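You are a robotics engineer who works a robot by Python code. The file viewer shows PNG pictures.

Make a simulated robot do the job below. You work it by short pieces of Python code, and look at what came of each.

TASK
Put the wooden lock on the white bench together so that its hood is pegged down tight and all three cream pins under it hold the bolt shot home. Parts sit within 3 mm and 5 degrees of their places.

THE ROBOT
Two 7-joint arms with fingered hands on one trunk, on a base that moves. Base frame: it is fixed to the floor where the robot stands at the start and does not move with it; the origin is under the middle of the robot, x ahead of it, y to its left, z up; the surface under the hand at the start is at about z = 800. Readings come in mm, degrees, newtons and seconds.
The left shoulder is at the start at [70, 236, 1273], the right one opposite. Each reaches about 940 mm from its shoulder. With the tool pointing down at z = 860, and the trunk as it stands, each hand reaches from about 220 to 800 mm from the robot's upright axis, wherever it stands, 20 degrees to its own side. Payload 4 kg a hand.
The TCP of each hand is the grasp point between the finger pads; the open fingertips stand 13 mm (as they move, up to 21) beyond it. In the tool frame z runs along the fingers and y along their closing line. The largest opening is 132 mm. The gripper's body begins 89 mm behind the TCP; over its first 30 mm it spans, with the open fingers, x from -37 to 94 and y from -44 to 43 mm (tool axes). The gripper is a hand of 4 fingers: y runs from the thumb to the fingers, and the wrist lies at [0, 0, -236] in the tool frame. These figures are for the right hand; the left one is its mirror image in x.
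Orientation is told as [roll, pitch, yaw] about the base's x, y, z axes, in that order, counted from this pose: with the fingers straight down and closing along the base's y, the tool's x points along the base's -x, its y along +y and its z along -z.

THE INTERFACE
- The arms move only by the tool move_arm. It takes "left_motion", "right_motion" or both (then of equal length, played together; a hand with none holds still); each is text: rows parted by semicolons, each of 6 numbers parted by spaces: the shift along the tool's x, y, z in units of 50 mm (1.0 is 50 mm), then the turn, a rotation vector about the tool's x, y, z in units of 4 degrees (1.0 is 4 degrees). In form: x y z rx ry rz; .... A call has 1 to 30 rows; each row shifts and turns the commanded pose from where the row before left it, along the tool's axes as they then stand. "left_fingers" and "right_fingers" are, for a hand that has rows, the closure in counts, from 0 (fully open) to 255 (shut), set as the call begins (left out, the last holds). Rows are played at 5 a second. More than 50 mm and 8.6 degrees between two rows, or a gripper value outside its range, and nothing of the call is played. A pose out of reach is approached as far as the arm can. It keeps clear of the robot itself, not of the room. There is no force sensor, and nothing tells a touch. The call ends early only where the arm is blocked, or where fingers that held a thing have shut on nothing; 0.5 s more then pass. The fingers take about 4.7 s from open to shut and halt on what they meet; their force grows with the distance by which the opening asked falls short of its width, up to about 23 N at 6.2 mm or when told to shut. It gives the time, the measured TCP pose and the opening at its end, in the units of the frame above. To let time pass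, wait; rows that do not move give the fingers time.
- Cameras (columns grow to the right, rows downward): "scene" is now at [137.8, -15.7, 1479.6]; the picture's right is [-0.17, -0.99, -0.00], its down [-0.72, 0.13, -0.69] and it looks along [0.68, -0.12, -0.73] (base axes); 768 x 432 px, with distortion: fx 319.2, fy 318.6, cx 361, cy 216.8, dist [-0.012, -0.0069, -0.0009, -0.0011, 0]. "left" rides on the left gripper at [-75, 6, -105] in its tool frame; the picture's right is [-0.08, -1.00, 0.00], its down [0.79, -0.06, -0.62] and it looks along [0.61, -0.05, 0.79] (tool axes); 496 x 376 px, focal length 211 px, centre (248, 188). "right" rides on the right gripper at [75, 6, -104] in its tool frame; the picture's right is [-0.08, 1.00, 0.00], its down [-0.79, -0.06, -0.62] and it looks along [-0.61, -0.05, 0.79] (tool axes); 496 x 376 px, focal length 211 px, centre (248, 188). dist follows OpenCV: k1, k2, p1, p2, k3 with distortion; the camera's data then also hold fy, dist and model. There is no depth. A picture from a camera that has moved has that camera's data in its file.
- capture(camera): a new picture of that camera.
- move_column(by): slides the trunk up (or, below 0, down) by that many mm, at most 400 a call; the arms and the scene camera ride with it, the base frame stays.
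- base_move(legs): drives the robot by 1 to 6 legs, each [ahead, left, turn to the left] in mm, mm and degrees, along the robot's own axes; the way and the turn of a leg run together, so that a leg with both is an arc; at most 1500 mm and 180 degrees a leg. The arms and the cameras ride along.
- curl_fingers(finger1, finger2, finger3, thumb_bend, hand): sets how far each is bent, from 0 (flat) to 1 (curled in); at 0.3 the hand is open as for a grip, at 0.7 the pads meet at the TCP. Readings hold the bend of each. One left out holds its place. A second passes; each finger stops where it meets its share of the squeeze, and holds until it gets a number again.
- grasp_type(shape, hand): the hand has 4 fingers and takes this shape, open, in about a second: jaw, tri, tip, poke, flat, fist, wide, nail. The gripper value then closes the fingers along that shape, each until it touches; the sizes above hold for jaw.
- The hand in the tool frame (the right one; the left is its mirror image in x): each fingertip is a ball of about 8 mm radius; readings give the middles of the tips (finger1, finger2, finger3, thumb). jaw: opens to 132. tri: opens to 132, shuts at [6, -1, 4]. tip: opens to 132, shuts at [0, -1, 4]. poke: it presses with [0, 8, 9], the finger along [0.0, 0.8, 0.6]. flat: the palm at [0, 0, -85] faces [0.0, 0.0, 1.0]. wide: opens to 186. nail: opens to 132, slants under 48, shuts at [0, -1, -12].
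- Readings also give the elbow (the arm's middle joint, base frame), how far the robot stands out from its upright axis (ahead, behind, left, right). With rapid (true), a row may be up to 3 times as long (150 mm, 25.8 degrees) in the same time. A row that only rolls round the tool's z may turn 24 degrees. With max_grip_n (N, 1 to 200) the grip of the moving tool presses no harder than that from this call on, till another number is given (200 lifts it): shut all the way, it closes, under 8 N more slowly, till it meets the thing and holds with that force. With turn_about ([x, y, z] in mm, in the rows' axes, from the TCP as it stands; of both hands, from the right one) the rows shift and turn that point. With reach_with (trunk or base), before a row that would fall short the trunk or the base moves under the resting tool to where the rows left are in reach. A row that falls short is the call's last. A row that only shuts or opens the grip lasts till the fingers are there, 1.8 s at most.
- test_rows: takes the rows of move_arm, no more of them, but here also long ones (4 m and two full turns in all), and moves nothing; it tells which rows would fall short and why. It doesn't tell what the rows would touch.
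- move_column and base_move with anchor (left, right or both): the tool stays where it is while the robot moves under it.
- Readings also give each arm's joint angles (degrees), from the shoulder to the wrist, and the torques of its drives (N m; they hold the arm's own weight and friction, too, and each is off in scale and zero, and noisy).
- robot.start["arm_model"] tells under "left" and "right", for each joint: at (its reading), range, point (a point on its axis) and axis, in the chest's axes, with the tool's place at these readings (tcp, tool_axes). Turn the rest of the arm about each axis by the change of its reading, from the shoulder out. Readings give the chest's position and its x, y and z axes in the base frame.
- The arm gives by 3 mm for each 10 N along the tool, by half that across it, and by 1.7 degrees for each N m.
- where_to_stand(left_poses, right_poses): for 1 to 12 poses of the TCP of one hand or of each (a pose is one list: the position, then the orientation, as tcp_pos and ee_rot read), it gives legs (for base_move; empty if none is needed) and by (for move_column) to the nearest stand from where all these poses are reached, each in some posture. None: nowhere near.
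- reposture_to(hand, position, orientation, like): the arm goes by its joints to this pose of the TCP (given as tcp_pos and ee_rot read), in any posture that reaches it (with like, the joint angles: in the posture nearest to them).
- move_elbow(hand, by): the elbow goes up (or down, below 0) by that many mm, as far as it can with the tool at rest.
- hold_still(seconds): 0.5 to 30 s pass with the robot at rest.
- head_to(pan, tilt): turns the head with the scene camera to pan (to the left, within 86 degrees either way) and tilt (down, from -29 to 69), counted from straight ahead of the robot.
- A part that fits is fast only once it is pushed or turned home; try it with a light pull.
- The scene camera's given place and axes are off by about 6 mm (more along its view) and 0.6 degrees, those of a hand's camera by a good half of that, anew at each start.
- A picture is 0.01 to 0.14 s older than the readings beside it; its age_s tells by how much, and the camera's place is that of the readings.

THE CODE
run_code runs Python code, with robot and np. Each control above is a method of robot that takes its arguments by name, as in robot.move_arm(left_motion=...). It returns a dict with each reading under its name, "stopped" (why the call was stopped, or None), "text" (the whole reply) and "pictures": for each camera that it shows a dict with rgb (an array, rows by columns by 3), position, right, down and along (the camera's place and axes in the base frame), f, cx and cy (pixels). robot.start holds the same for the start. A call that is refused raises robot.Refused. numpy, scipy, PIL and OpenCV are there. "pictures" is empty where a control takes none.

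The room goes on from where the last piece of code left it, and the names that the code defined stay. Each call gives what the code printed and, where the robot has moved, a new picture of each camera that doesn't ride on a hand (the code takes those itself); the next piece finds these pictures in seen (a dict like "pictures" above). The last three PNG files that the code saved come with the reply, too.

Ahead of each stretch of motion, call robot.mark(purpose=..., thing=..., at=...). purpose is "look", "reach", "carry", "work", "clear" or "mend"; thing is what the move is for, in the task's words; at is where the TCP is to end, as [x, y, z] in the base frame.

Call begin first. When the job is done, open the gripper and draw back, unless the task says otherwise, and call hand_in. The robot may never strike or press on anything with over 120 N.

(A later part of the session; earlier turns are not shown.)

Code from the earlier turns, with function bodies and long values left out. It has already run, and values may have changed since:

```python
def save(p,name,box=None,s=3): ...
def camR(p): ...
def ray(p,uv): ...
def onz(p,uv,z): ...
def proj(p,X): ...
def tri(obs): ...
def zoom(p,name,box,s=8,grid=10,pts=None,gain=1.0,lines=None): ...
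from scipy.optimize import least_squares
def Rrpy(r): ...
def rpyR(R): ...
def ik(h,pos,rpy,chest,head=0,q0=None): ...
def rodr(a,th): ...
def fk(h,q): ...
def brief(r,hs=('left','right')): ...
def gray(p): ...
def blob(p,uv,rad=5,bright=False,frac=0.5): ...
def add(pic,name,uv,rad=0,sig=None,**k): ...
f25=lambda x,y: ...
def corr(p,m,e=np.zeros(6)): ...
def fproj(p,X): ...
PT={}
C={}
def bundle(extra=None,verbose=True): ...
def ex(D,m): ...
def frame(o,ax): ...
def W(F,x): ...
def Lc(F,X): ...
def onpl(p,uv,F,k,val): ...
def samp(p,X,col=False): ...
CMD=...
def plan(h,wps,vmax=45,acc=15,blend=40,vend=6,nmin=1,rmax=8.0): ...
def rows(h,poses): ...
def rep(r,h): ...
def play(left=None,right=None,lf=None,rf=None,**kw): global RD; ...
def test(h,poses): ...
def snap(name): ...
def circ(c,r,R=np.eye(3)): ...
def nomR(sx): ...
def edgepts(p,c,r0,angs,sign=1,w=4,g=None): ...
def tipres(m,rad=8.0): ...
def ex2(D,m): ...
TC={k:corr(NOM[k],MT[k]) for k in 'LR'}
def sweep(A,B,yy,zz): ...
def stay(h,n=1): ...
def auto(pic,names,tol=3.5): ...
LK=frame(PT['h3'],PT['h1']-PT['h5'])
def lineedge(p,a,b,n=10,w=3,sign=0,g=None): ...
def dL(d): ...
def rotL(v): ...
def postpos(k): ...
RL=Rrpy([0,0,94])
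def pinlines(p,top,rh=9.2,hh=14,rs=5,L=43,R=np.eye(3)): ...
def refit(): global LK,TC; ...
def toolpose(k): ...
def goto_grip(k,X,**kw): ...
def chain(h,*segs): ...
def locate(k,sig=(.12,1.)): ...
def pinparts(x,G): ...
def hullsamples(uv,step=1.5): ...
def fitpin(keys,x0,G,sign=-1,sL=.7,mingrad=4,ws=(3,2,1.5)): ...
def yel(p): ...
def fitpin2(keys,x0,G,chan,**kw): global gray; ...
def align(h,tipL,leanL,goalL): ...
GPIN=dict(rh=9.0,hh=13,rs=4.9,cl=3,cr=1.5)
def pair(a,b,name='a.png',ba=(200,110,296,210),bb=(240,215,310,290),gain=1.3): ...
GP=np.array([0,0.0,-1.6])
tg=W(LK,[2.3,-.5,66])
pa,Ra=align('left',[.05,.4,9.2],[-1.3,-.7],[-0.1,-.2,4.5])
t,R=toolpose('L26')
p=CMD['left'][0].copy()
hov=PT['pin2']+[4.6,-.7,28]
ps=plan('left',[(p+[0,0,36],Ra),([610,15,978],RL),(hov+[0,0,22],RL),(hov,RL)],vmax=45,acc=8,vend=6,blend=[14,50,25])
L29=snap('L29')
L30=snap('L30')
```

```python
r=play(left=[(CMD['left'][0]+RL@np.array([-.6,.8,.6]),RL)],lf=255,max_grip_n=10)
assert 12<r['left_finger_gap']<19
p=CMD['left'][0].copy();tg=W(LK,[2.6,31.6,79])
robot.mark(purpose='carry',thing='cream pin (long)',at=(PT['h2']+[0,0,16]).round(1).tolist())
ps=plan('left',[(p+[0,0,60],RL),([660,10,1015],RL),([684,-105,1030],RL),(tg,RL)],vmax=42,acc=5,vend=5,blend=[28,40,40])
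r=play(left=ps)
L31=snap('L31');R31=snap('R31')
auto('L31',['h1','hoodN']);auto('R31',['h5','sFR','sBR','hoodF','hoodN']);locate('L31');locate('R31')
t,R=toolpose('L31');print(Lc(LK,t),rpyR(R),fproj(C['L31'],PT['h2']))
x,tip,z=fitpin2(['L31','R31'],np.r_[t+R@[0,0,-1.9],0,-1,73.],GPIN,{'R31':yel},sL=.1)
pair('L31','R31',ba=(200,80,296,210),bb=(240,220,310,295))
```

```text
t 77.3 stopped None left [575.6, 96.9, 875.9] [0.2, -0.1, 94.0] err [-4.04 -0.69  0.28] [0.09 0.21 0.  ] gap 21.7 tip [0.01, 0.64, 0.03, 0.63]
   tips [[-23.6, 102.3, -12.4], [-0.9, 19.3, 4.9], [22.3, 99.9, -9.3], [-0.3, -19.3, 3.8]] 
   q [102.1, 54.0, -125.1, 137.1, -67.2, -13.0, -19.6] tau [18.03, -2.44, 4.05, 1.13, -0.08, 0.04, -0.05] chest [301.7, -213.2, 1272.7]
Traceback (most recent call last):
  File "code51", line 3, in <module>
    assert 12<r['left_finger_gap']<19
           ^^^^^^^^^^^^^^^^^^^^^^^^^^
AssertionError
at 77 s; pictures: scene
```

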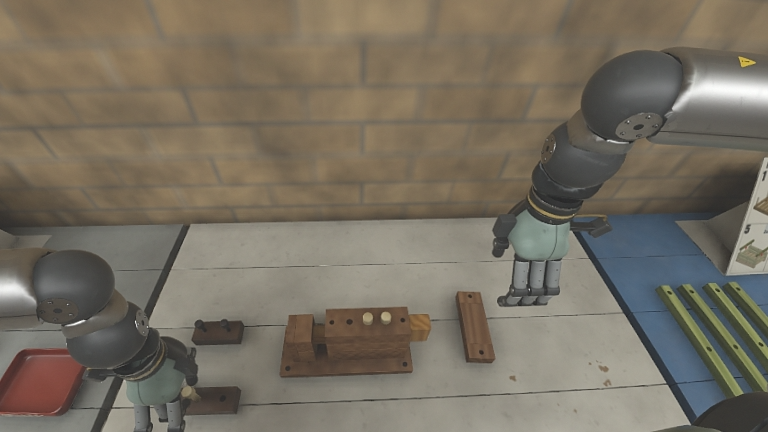

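```python
r=play(left=stay('left',3))
L30b=snap('L30b')
assert 12<r['left_finger_gap']<17
p=CMD['left'][0].copy();tg=W(LK,[2.6,31.6,79])
robot.mark(purpose='carry',thing='cream pin (long)',at=(PT['h2']+[0,0,16]).round(1).tolist())
ps=plan('left',[(p+[0,0,60],RL),([660,10,1015],RL),([684,-105,1030],RL),(tg,RL)],vmax=42,acc=5,vend=5,blend=[28,40,40])
r=play(left=ps)
L31=snap('L31');R31=snap('R31')
auto('L31',['h1','hoodN']);auto('R31',['h5','sFR','sBR','hoodF','hoodN']);locate('L31');locate('R31')
t,R=toolpose('L31');print(Lc(LK,t),rpyR(R),fproj(C['L31'],PT['h2']))
x,tip,z=fitpin2(['L31','R31'],np.r_[t+R@[0,0,-1.9],0,-1,73.],GPIN,{'R31':yel},sL=.1)
pair('L31','R31',ba=(200,80,296,210),bb=(240,220,310,295))
```

```text
t 78.6 stopped None left [575.7, 96.8, 875.9] [0.2, -0.1, 94.0] err [-3.94 -0.79  0.28] [0.09 0.21 0.  ] gap 14.3 tip [0.15, 0.66, 0.19, 0.66]
   tips [[-23.3, 88.6, -2.0], [-0.3, 14.5, 4.5], [23.1, 86.7, 0.9], [0.5, -15.5, 3.5]] 
   q [102.1, 54.0, -125.1, 137.1, -67.2, -13.0, -19.6] tau [18.17, -2.47, 4.07, 1.2, -0.04, 0.02, -0.04] chest [301.8, -213.3, 1272.7]
t 83.2 stopped None left [684.4, -175.1, 1014.2] [0.2, -0.1, 94.0] err [-3.7  -0.82  0.41] [0.09 0.21 0.  ] gap 14.3 tip [0.23, 0.66, 0.22, 0.66]
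   tips [[-23.8, 81.5, 3.5], [-0.3, 14.5, 4.5], [23.4, 82.2, 2.7], [0.5, -15.5, 3.5]] 
   q [116.2, 4.6, -105.4, 114.0, -67.4, 18.6, 11.7] tau [22.32, 1.0, 5.11, -2.46, 0.02, 0.11, -0.08] chest [303.5, -214.6, 1270.8]
L31 [-0.03 -0.03  0.05 -0.98  0.11  0.52] ['h1', 'hoodN'] max res 0.08
R31 [ 0.01  0.01 -0.06 -0.44  0.3   0.07] ['h5', 'sFR', 'sBR', 'hoodF', 'hoodN'] max res 0.16
[-0.75 31.75 79.44] [ 0.17 -0.17 93.97] [[246.12 130.16]]
top [-1.17 28.23 79.85] tip [-0.29 31.08  6.85] lean deg [-0.69 -2.24] L 73.06 rms px 0.59 109
at 83 s; pictures: scene, fit.png, a.png
```

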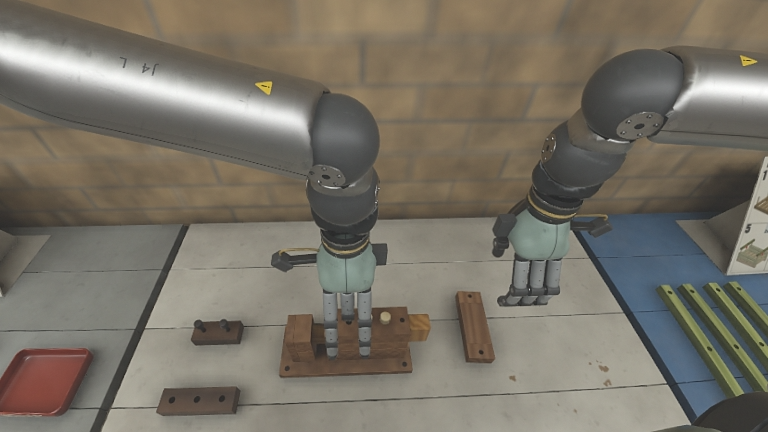

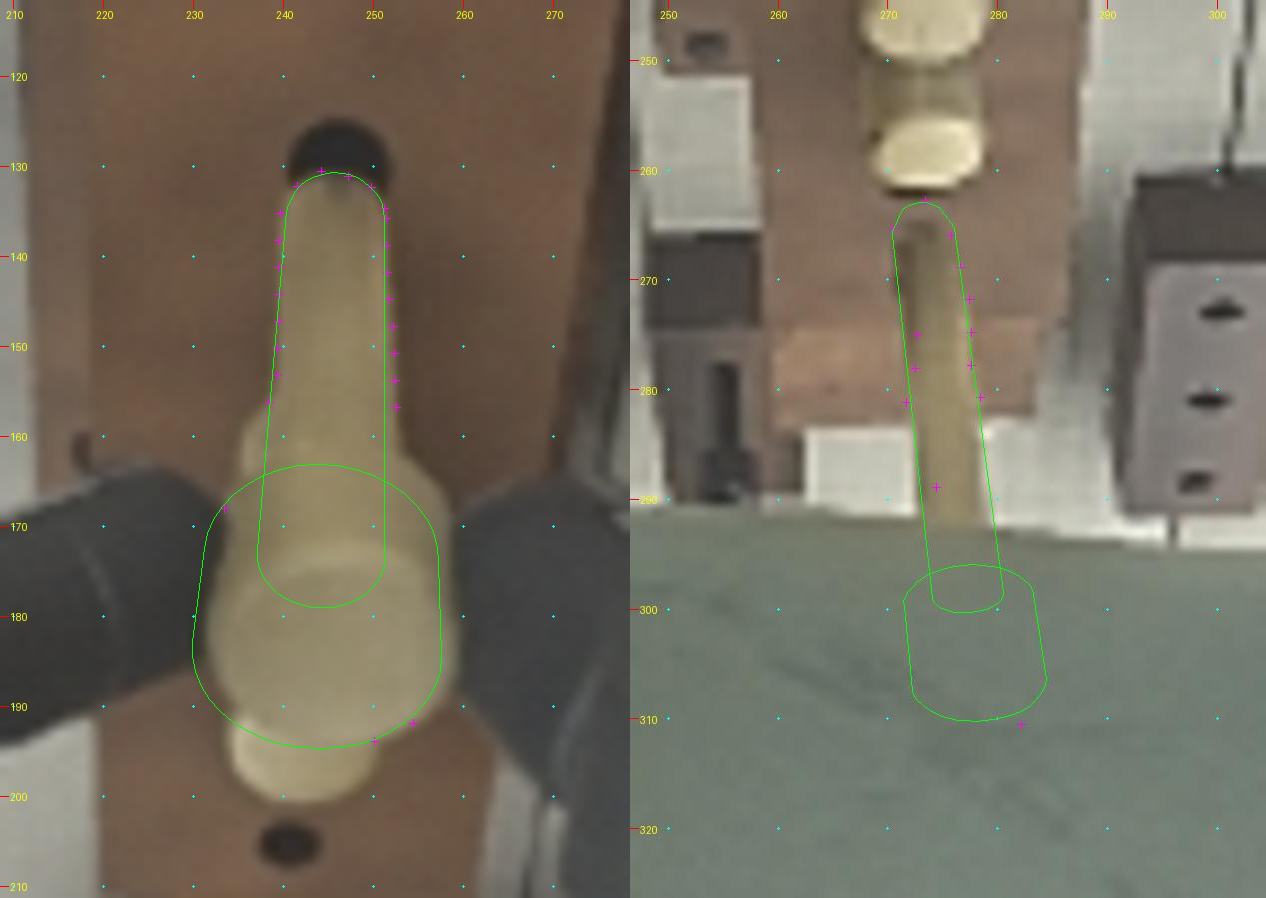

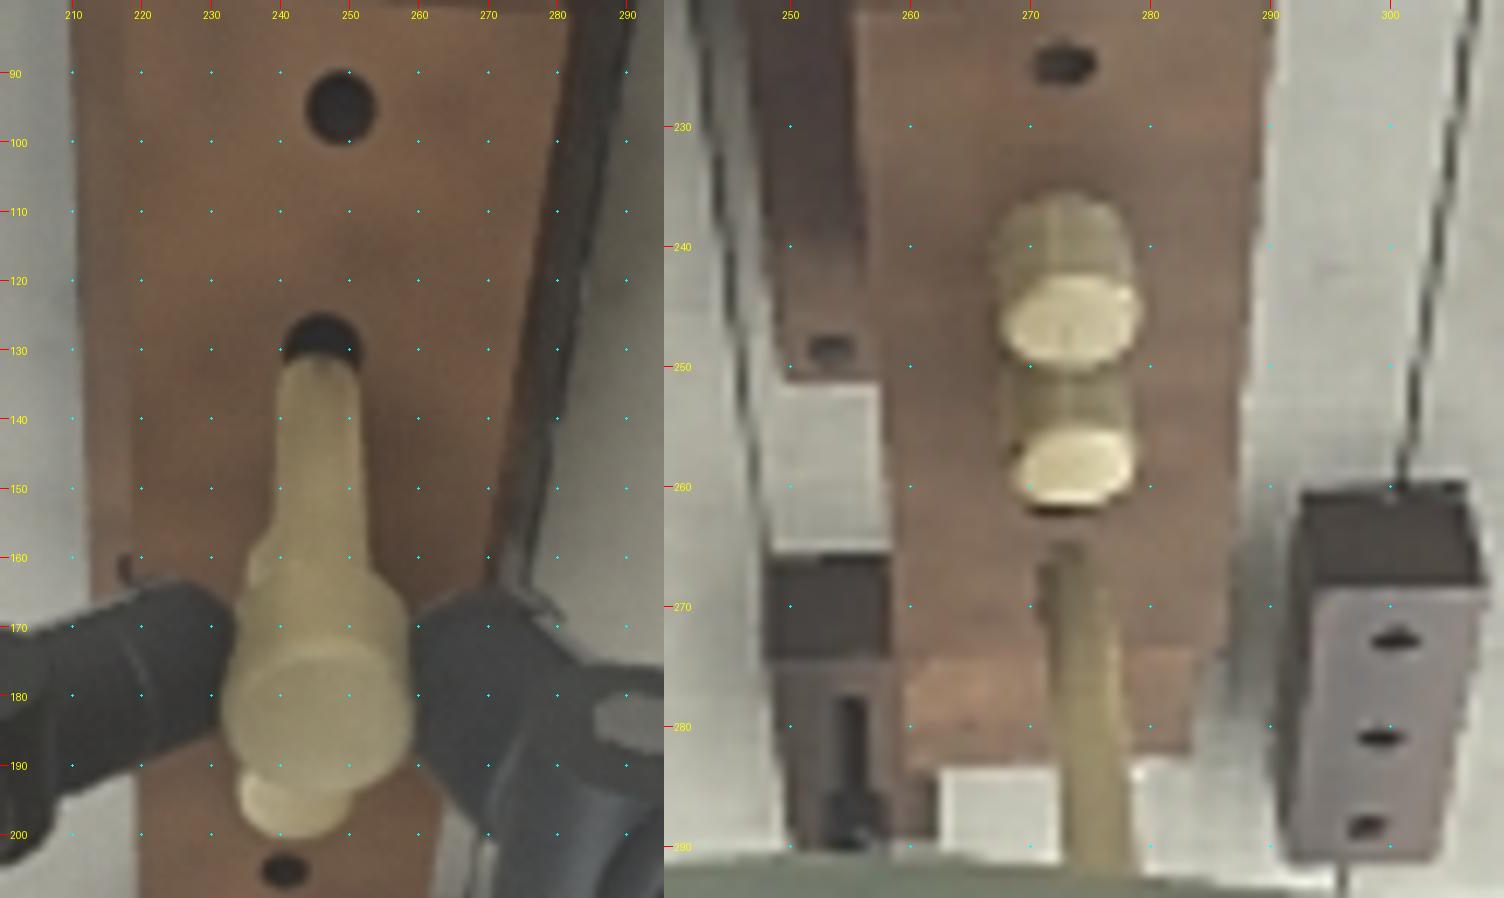

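```python
def manfit(kl,kr,G,L,vtipL,vtipR,utip,utop,vtop,ztop,sz=1.0):
    t,R=toolpose(kl)
    def f(y):
        hd,sh,tip,z=pinparts(np.r_[y,L],G)
        o=[(fproj(C[kl],sh)[:,1].min()-vtipL)/.25,(fproj(C[kl],tip+z*3)[0,0]-utip)/.2,(fproj(C[kl],y[:3])[0,0]-utop)/.3,(fproj(C[kl],hd)[:,1].max()-vtop)/.25,(((y[:3]-t)@R)[2]-ztop)/sz]
        if vtipR: o.append((fproj(C[kr],sh)[:,1].min()-vtipR)/.35)
        return np.array(o)
    s=least_squares(f,np.r_[t+R@[0,0,ztop],0,0]);hd,sh,tip,z=pinparts(np.r_[s.x,L],G);lean=np.degrees((z@LK[1])[:2])
    print('top',Lc(LK,s.x[:3]),'in tool',(s.x[:3]-t)@R,'tip',Lc(LK,tip),'lean',lean,'res',s.fun);return Lc(LK,tip),lean,(tip-t)@R
add('L31','h2',(246.2,130.2),0,.3);locate('L31')
tipL,lean,tipT=manfit('L31','R31',GPIN,73,130.6,264.3,245.4,245.5,193.9,-2.3)
```

```text
L31 [-0.03 -0.03  0.05 -1.    0.09  0.53] ['h1', 'hoodN', 'h2'] max res 0.09
top [-0.19 30.89 81.82] in tool [ 0.85 -0.57 -2.41] tip [-0.75 31.85  8.83] lean [ 0.44 -0.75] res [-0.01  0.    0.    0.   -0.11 -0.06]
at 83 s; pictures: none, as the robot has not moved
```

```python
LASTL='L31'
pa,Ra=align('left',tipL,lean,[0.0,32.0,4.5])
r=play(left=[(pa+[0,0,-z_],Ra) for z_ in(0,1.5,3.5,6,9,13,18,23,27)])
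L32=snap('L32');R32=snap('R32');pair('L32','R32',ba=(200,80,296,210),bb=(240,220,310,295))
auto('L32',['h1','h5']);locate('L32');t,R=toolpose('L32');print(Lc(LK,t),'tip carried',Lc(LK,t+R@tipT))
```

```text
t 85.4 stopped None left [686.7, -172.7, 982.3] [-0.2, 0.9, 94.1] err [-1.53  0.49 -0.15] [-0.16  0.23  0.1 ] gap 14.3 tip [0.23, 0.66, 0.22, 0.66]
   tips [[-23.8, 81.5, 3.5], [-0.3, 14.5, 4.5], [23.4, 82.2, 2.7], [0.5, -15.5, 3.5]] 
   q [112.7, 4.6, -107.8, 114.4, -65.5, 13.7, 11.5] tau [22.84, 0.32, 5.01, -2.16, 0.07, -0.03, -0.06] chest [303.6, -214.6, 1270.8]
L32 [ 0.02  0.02  0.03 -0.97  0.8   0.66] ['h1', 'h5'] max res 0.05
[-0.33 32.52 47.89] tip carried [  0.26  31.43 -22.68]
at 85 s; pictures: scene, a.png
```

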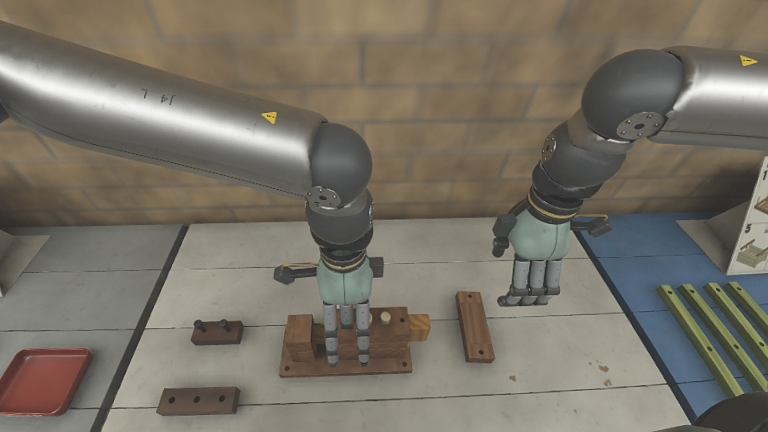

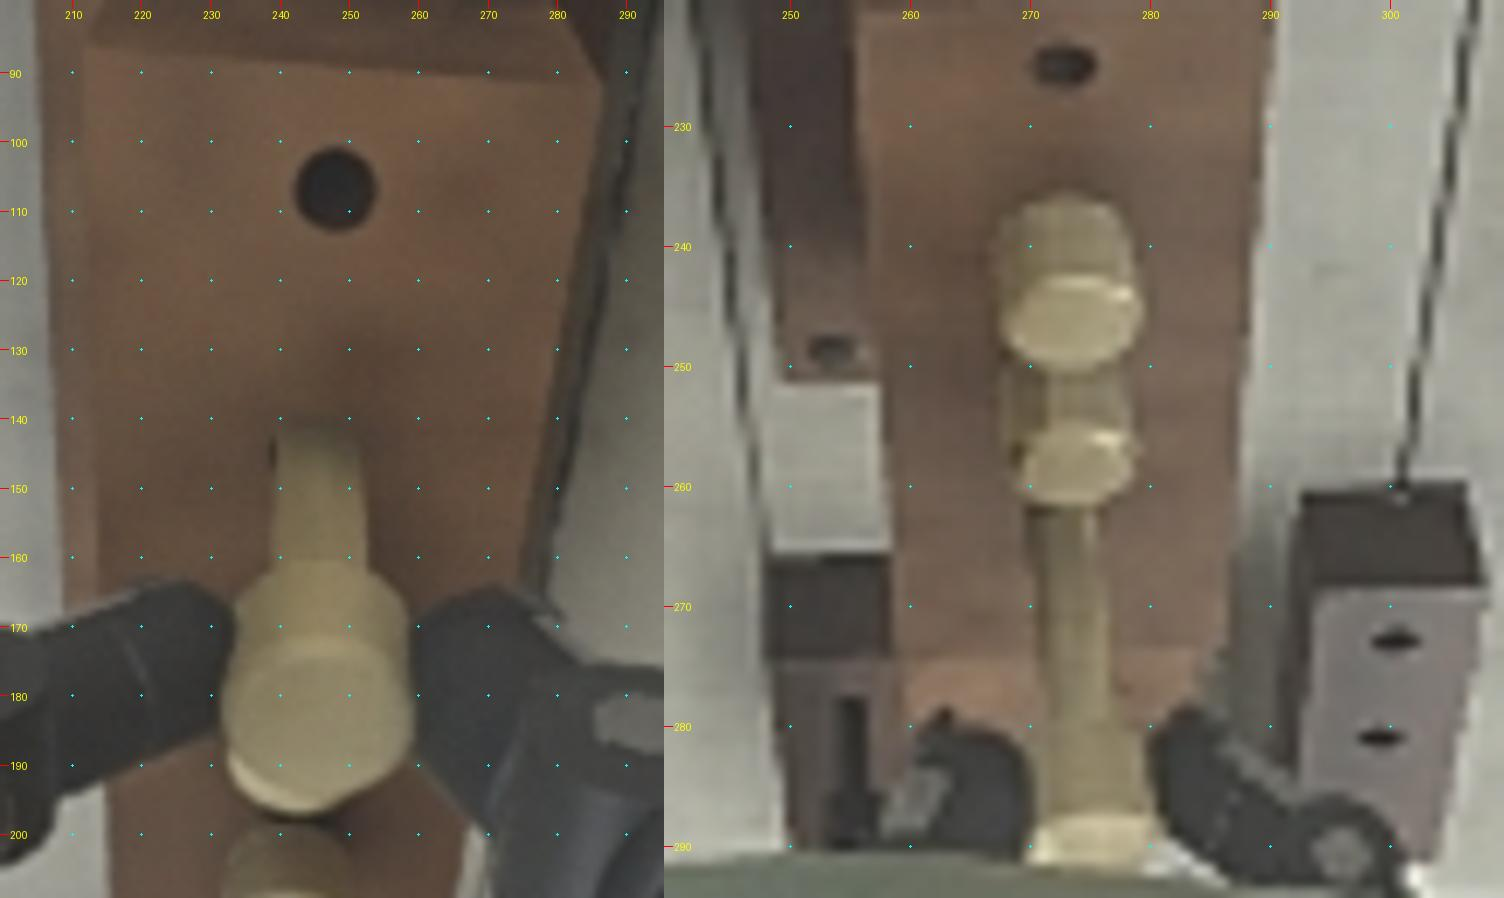

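```python
p=CMD['left'][0].copy()
r=play(left=plan('left',[(p+dL([-.3,.3,-31.5]),Ra)],vmax=6,acc=4,vend=3))
L33=snap('L33')
robot.mark(purpose='clear',thing='cream pin (long)',at=(CMD['left'][0]+[0,0,36]).round(1).tolist())
r=play(left=stay('left'),lf=194)
L34=snap('L34');R34=snap('R34');pair('L34','R34',ba=(195,100,296,260),bb=(240,220,310,295))
auto('L34',['h1']);auto('R34',['h5','sFR','sBR','hoodF','hoodN']);locate('L34');locate('R34')
X=W(LK,[[0,32,16],[0,0,16],[0,-32,16]]);print(fproj(C['L34'],X),fproj(C['R34'],X))
```

```text
t 87.0 stopped None left [686.0, -173.0, 950.9] [-0.2, 0.9, 94.1] err [-1.91 -0.09 -0.05] [-0.16  0.23  0.1 ] gap 14.3 tip [0.23, 0.66, 0.22, 0.66]
   tips [[-23.8, 81.5, 3.5], [-0.3, 14.5, 4.5], [23.4, 82.2, 2.7], [0.5, -15.5, 3.5]] 
   q [109.3, 3.6, -110.4, 113.6, -64.2, 9.8, 11.0] tau [23.59, 0.14, 5.12, -1.28, 0.01, -0.02, -0.01] chest [303.6, -214.7, 1270.8]
t 88.7 stopped None left [686.1, -172.9, 951.2] [-0.2, 0.9, 94.1] err [-1.81  0.01  0.25] [-0.16  0.23  0.1 ] gap 31.1 tip [0.02, 0.61, 0.01, 0.61]
   tips [[-23.2, 99.5, -9.8], [-0.2, 22.6, 4.8], [23.3, 101.7, -12.1], [0.0, -24.8, 3.5]] 
   q [109.3, 3.6, -110.4, 113.6, -64.2, 9.7, 11.0] tau [23.46, 0.1, 5.21, -1.62, 0.03, 0.05, -0.05] chest [303.6, -214.6, 1270.8]
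L34 [-0.01  0.03  0.01 -1.1  -0.17 -0.04] ['h1'] max res 0.02
R34 [ 0.02  0.02 -0.07 -0.44  0.37 -0.08] ['h5', 'sFR', 'sBR', 'hoodF', 'hoodN'] max res 0.14
[[245.82 181.68]
 [242.79 216.1 ]
 [240.46 242.66]] [[273.41 269.19]
 [273.51 258.48]
 [273.62 246.46]]
at 89 s; pictures: scene, a.png
```

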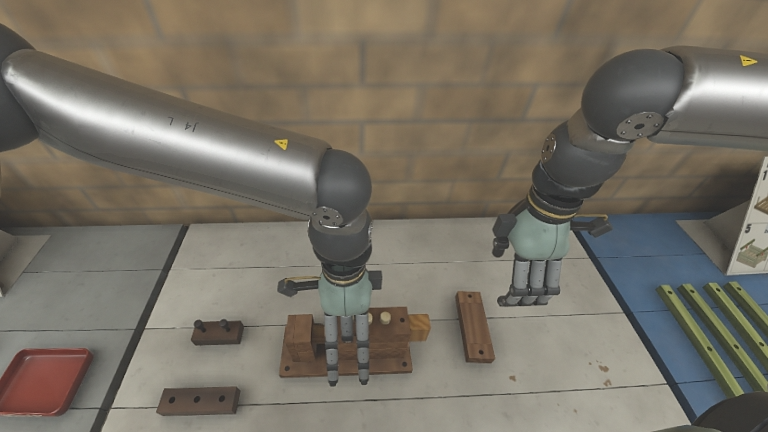

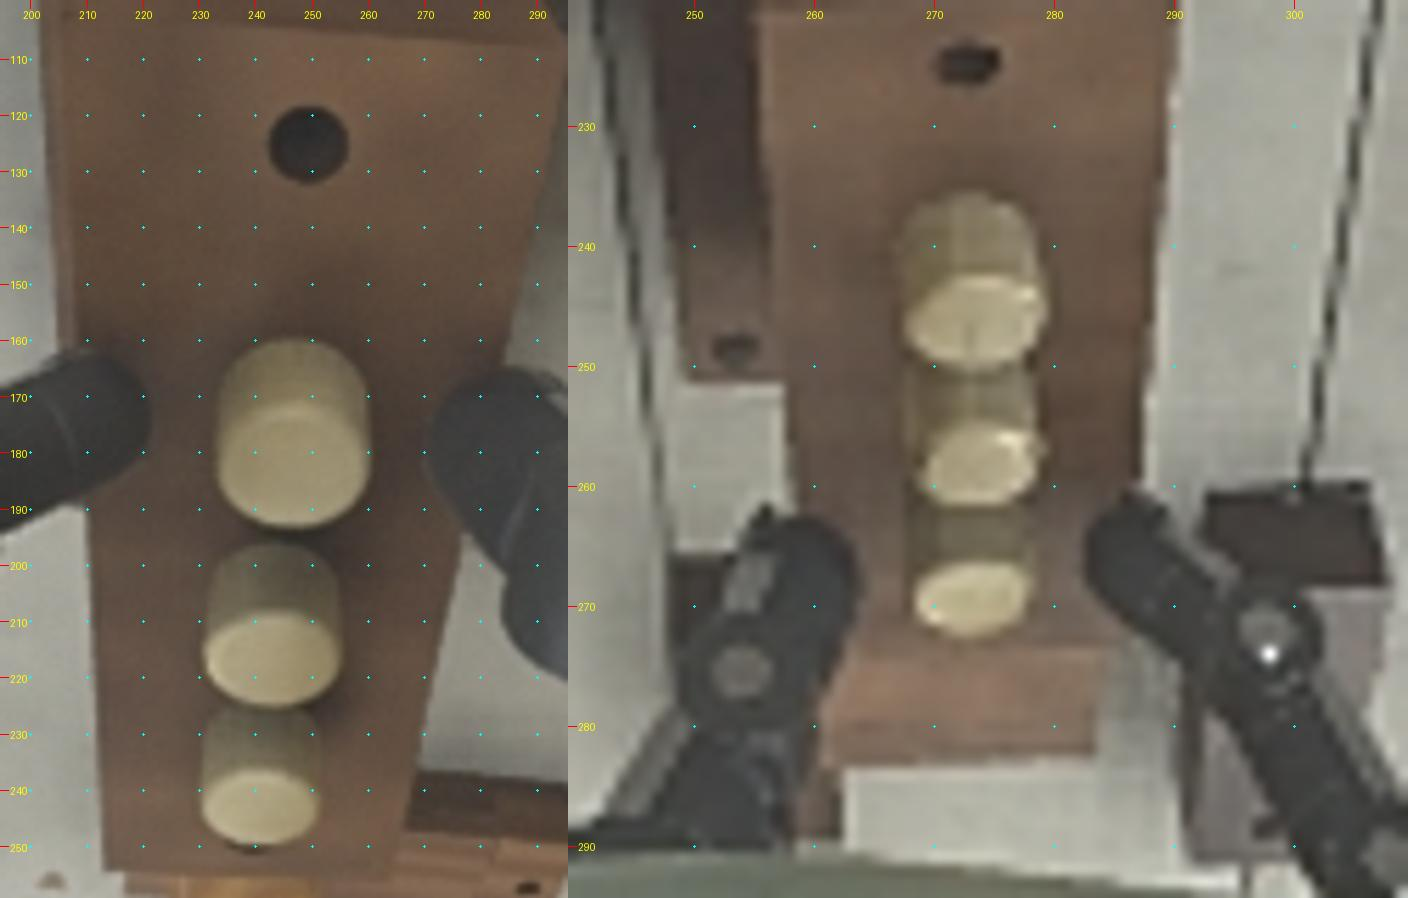

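```python
HD=frame((PT['hoodF']+PT['hoodN'])/2,PT['hoodF']-PT['hoodN']);yawH=np.degrees(np.arctan2(HD[1][1,1],HD[1][0,1]))
print(HD[0],yawH,np.linalg.norm(PT['hoodF']-PT['hoodN']))
for uv in [(106.5,101),(294.3,103),(287,159.3),(127.5,157.3)]:print(onpl(C['R10'],uv,HD,2,-.2))
p=CMD['left'][0].copy();lk=np.array([708,78,1018.])
robot.mark(purpose='clear',thing='cream pin (long)',at=lk.tolist())
ps=plan('left',[(p+[0,0,55],Ra),(lk,RL)],vmax=45,acc=8,vend=8,blend=[25])
test('left',ps)
r=play(left=ps)
RH=Rrpy([-0.2,-0.3,yawH]);pgH=np.r_[HD[0][:2],820.]+[1.3,-0.2,0]
robot.mark(purpose='reach',thing='hood',at=pgH.round(1).tolist())
ps=plan('right',[(pgH+[0,0,32],RH)],vmax=30,acc=10,vend=8,rmax=8.3)
test('right',ps)
r=play(right=ps)
R35=snap('R35');L35=snap('L35');S35=snap('S35')
zoom(R35,'a.png',(0,0,496,376),2.6,20,gain=1.3,pts=fproj(C['R35'],np.array([PT['hoodF'],PT['hoodN']])))
zoom(L35,'b.png',(130,60,380,340),4,20,gain=1.4)
```

```text
[ 743.2  -438.94  826.35] -0.8043965201502671 126.26822171326661
[25.6  74.78 -0.2 ]
[ 26.16 -74.43  -0.2 ]
[-25.5  -75.26  -0.2 ]
[-25.31  75.33  -0.2 ]
every row is in reach
left fingertips at the last pose, as now bent (base frame): [[604.0, 94.0, 1027.0], [682.0, 76.0, 1012.0], [605.0, 48.0, 1030.0], [730.0, 80.0, 1013.0]]
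t 91.7 stopped None left [704.7, 78.8, 1017.8] [0.3, 0.1, 94.0] err [-3.3  0.8 -0.2] [-0.12  0.29 -0.  ] gap 31.1 tip [0.03, 0.61, 0.02, 0.61]
   tips [[-23.2, 99.5, -9.8], [-0.2, 22.6, 4.8], [22.7, 100.7, -10.9], [0.0, -24.8, 3.5]] 
   q [122.3, 40.6, -120.3, 120.5, -70.7, 16.7, -21.8] tau [22.0, -3.56, 4.96, -2.49, 0.01, -0.06, -0.05] chest [302.1, -214.8, 1273.1]
every row is in reach
right fingertips at the last pose, as now bent (base frame): [[721.0, -393.0, 848.0], [744.0, -393.0, 848.0], [767.0, -393.0, 848.0], [743.0, -485.0, 849.0]]
t 95.0 stopped None right [743.6, -437.4, 853.4] [-0.4, -0.3, -0.8] err [-0.9   1.74  1.4 ] [-0.2  0.   0. ] gap 74.5 jaw [0.47, 0.47, 0.47, 0.48]
   tips [[22.8, 44.1, 5.2], [0.2, 45.3, 5.0], [-22.9, 44.2, 4.9], [-0.6, -46.9, 4.9]] 
   q [100.8, 61.8, -125.3, 124.8, -65.9, -10.6, 72.0] tau [13.03, -1.82, 6.21, 1.67, 0.08, -0.26, 0.04] chest [303.3, -213.3, 1270.5]
at 95 s; pictures: scene, a.png, b.png
```

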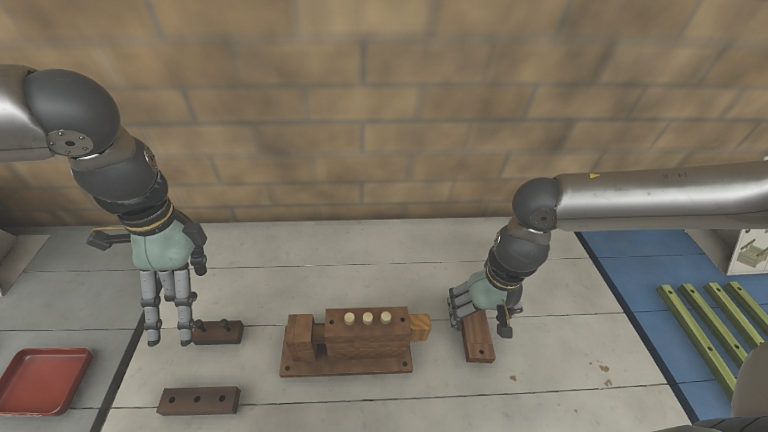

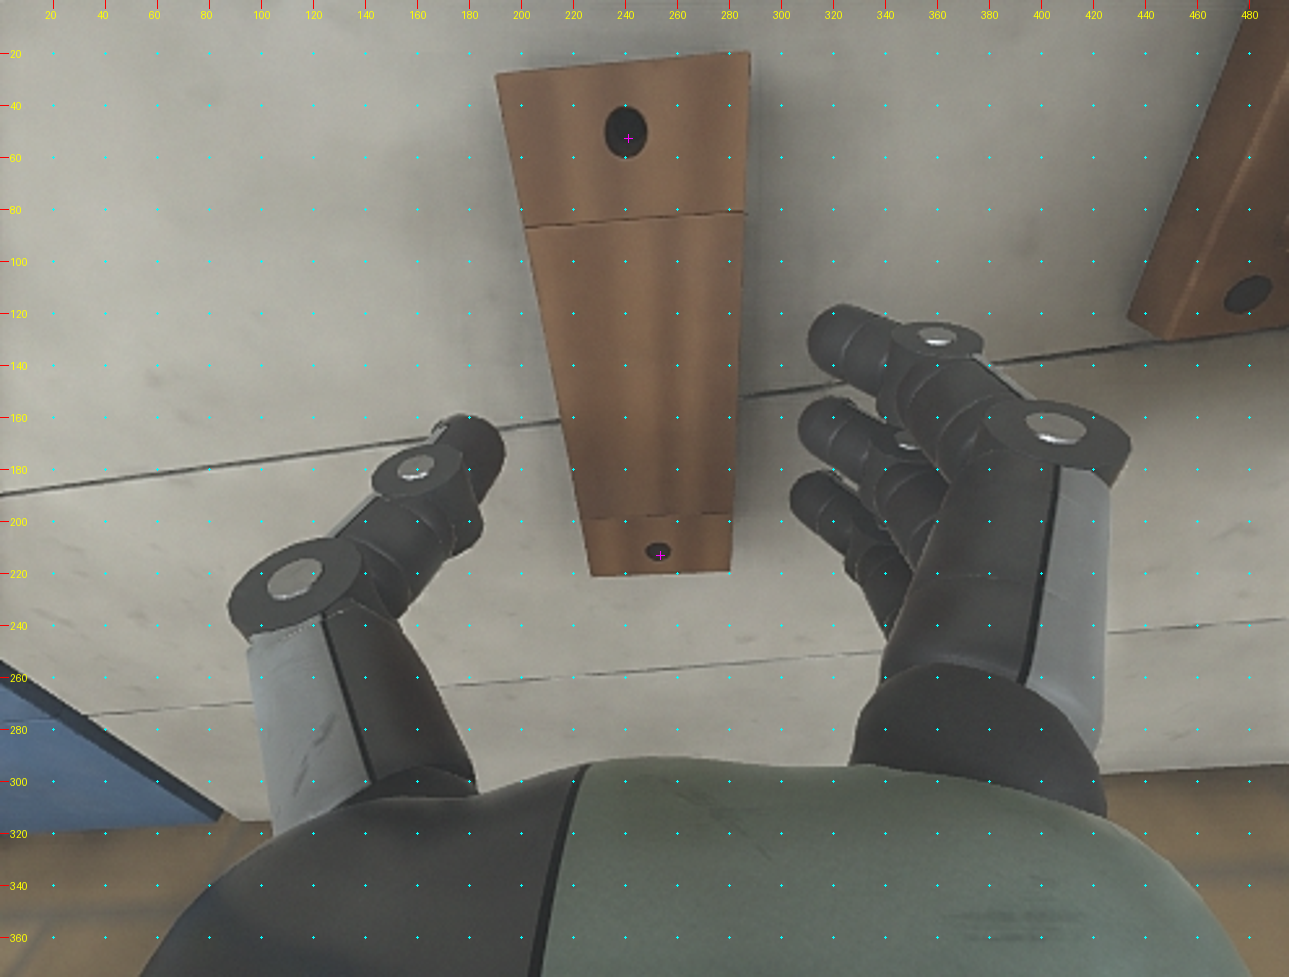

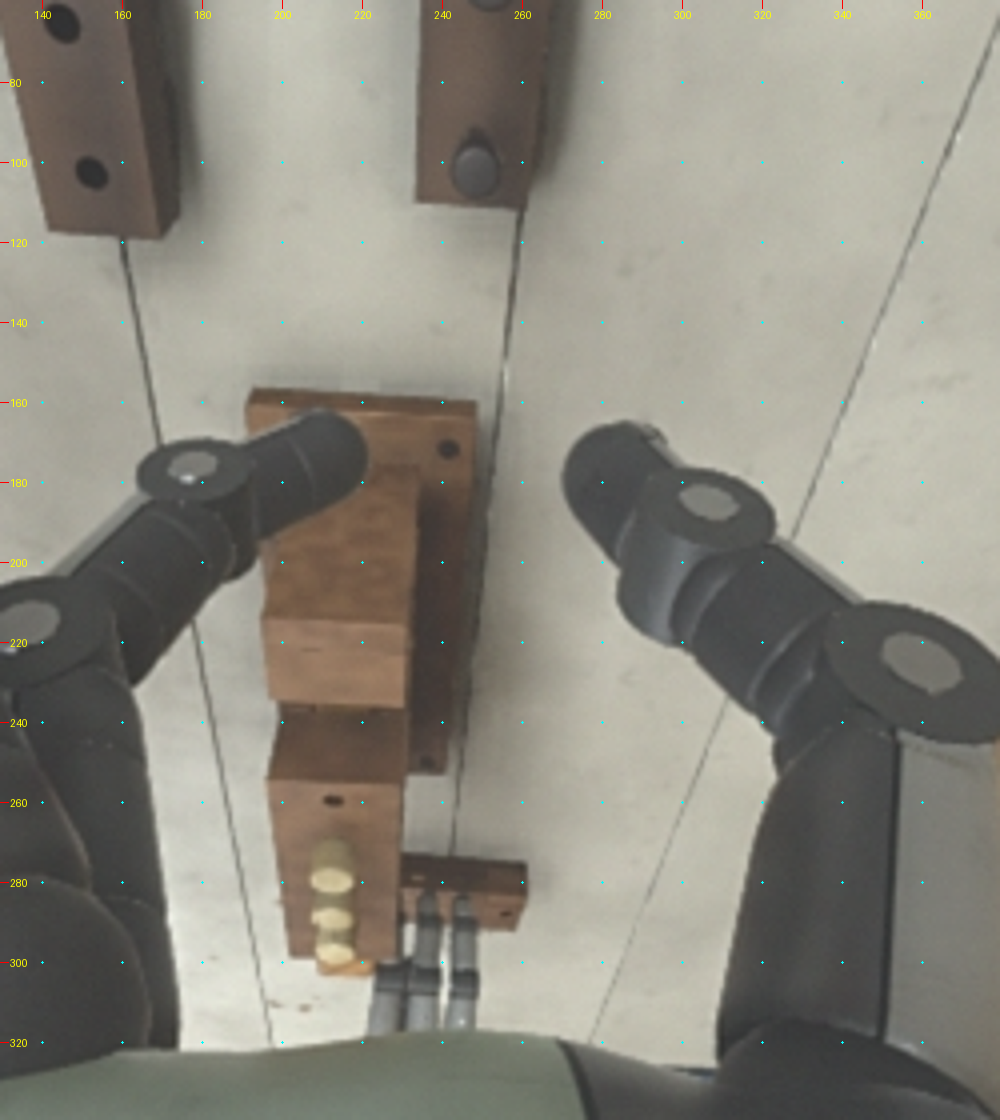

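```python
auto('R35',['hoodF','hoodN','sBR'],tol=5);auto('L35',['h1','sBL']);add('L35','peg2',(248.5,103.2),0,.4);auto('S35',['h1','h5','sFL','sFR','hoodN'])
locate('R35');locate('L35');locate('S35')
t,R=toolpose('R35');print(t,rpyR(R),(PT['hoodF']-t)@R,(PT['hoodN']-t)@R)
d=np.r_[HD[0][:2],820.5]-t+R@[0,.4,0];print(d)
r=play(right=plan('right',[(CMD['right'][0]+d,RH)],vmax=14,acc=6,vend=4),rf=128)
r=play(right=stay('right'),rf=255,max_grip_n=16)
R36=snap('R36')
zoom(R36,'a.png',(0,0,496,376),2.6,20,gain=1.3,pts=fproj(C['R36'],np.array([PT['hoodF'],PT['hoodN']])))
```

```text
R35 [ 0.08  0.07 -0.11  0.61  1.04  0.18] ['hoodF', 'hoodN', 'sBR'] max res 0.27
L35 [ 0.04  0.02  0.04 -0.33  0.15 -0.41] ['h1', 'sBL', 'peg2'] max res 0.27
S35 [-0.01 -0.01 -0.01  0.23 -0.01  0.27] ['h1', 'h5', 'sFL', 'sFR', 'hoodN'] max res 0.05
[ 744.18 -437.24  853.16] [-0.35 -0.32 -0.79] [-62.03  -1.57  27.16] [64.23 -1.54 26.45]
[ -0.97  -1.31 -32.66]
t 96.4 stopped None right [742.2, -439.5, 820.8] [-0.4, -0.3, -0.7] err [-1.33  0.95  1.46] [-0.2  0.   0.1] gap 64.8 jaw [0.5, 0.5, 0.5, 0.5]
   tips [[23.3, 41.3, 5.8], [-0.5, 41.3, 5.3], [-22.8, 40.3, 5.0], [-0.2, -42.1, 3.1]] 
   q [93.2, 61.2, -123.0, 121.3, -63.0, -14.4, 69.0] tau [13.08, -0.97, 6.48, 2.37, -0.06, -0.21, 0.11] chest [302.5, -213.3, 1271.7]
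t 97.9 stopped None right [742.3, -439.5, 821.0] [-0.4, -0.3, -0.7] err [-1.23  0.95  1.66] [-0.2  0.   0.1] gap 47.9 jaw [0.56, 0.56, 0.56, 0.55]
   tips [[22.2, 32.4, 5.0], [-0.4, 32.3, 5.9], [-23.0, 32.2, 4.8], [0.0, -32.6, 2.9]] 
   q [93.2, 61.3, -123.0, 121.3, -63.0, -14.4, 69.0] tau [13.11, -1.16, 6.68, 2.55, 0.09, -0.13, 0.03] chest [302.6, -213.3, 1271.7]
at 98 s; pictures: scene, a.png
```

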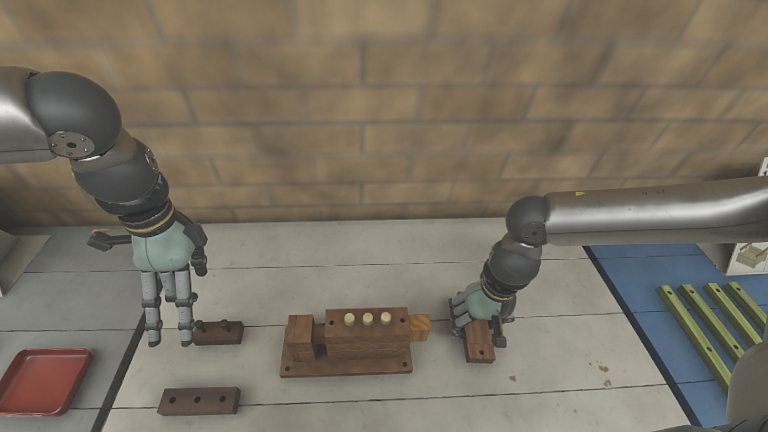

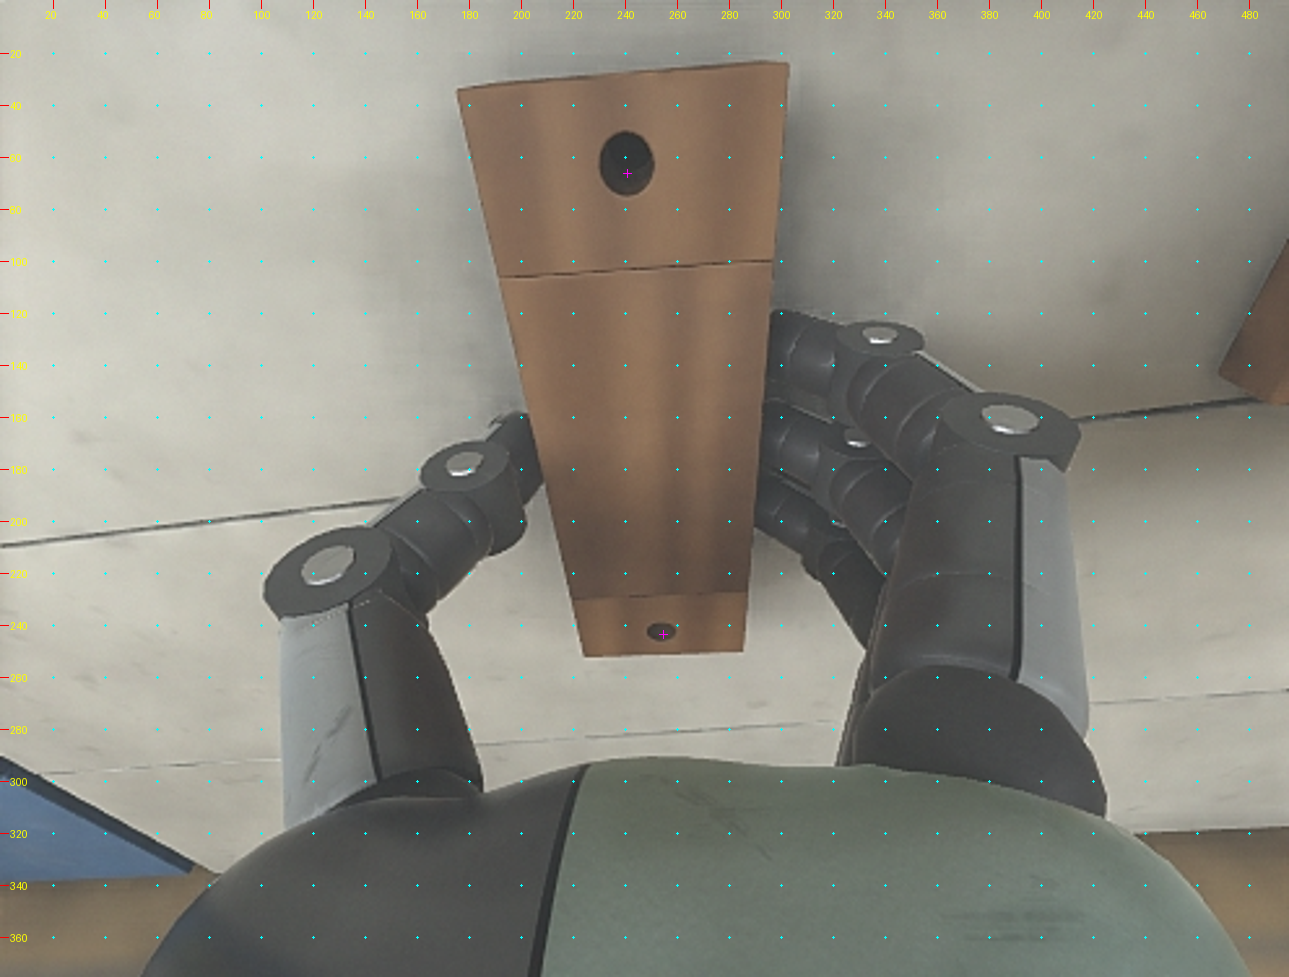

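```python
p=CMD['right'][0].copy();RH2=Rrpy([-0.2,-0.3,94.0]);tg=W(LK,[1.3,-1,43])
robot.mark(purpose='carry',thing='hood',at=W(LK,[0,0,21]).round(1).tolist())
ps=plan('right',[(p+[0,0,25],RH),([738,-430,975],Rrpy([-.2,-.3,55])),([694,-270,1005],RH2),(tg,RH2)],vmax=40,acc=7,vend=5,blend=[10,55,40],rmax=8.3)
print(len(ps));test('right',ps)
r=play(right=ps)
R37=snap('R37');L37=snap('L37');S37=snap('S37')
zoom(R37,'a.png',(0,0,496,376),2.6,20,gain=1.3)
zoom(L37,'b.png',(165,200,275,325),8,10,gain=1.4)
zoom(S37,'c.png',(272,270,442,385),8,10,gain=1.3)
```

```text
19
every row is in reach
right fingertips at the last pose, as now bent (base frame): [[658.0, -231.0, 974.0], [656.0, -208.0, 974.0], [655.0, -185.0, 974.0], [721.0, -203.0, 976.0]]
t 102.6 stopped None right [688.1, -204.8, 979.2] [-0.1, -0.5, 94.1] err [-0.99  2.09  1.41] [0.19 0.11 0.1 ] gap 47.8 jaw [0.56, 0.56, 0.56, 0.55]
   tips [[22.2, 32.4, 5.0], [-0.4, 32.3, 5.9], [-24.1, 30.9, 4.7], [0.0, -32.6, 2.9]] 
   q [113.7, 22.6, -111.3, 128.5, -67.0, 9.6, 21.7] tau [16.81, 0.22, 6.67, -0.73, -0.05, -0.18, 0.07] chest [303.0, -213.1, 1272.3]
at 103 s; pictures: scene, a.png, b.png, c.png
```

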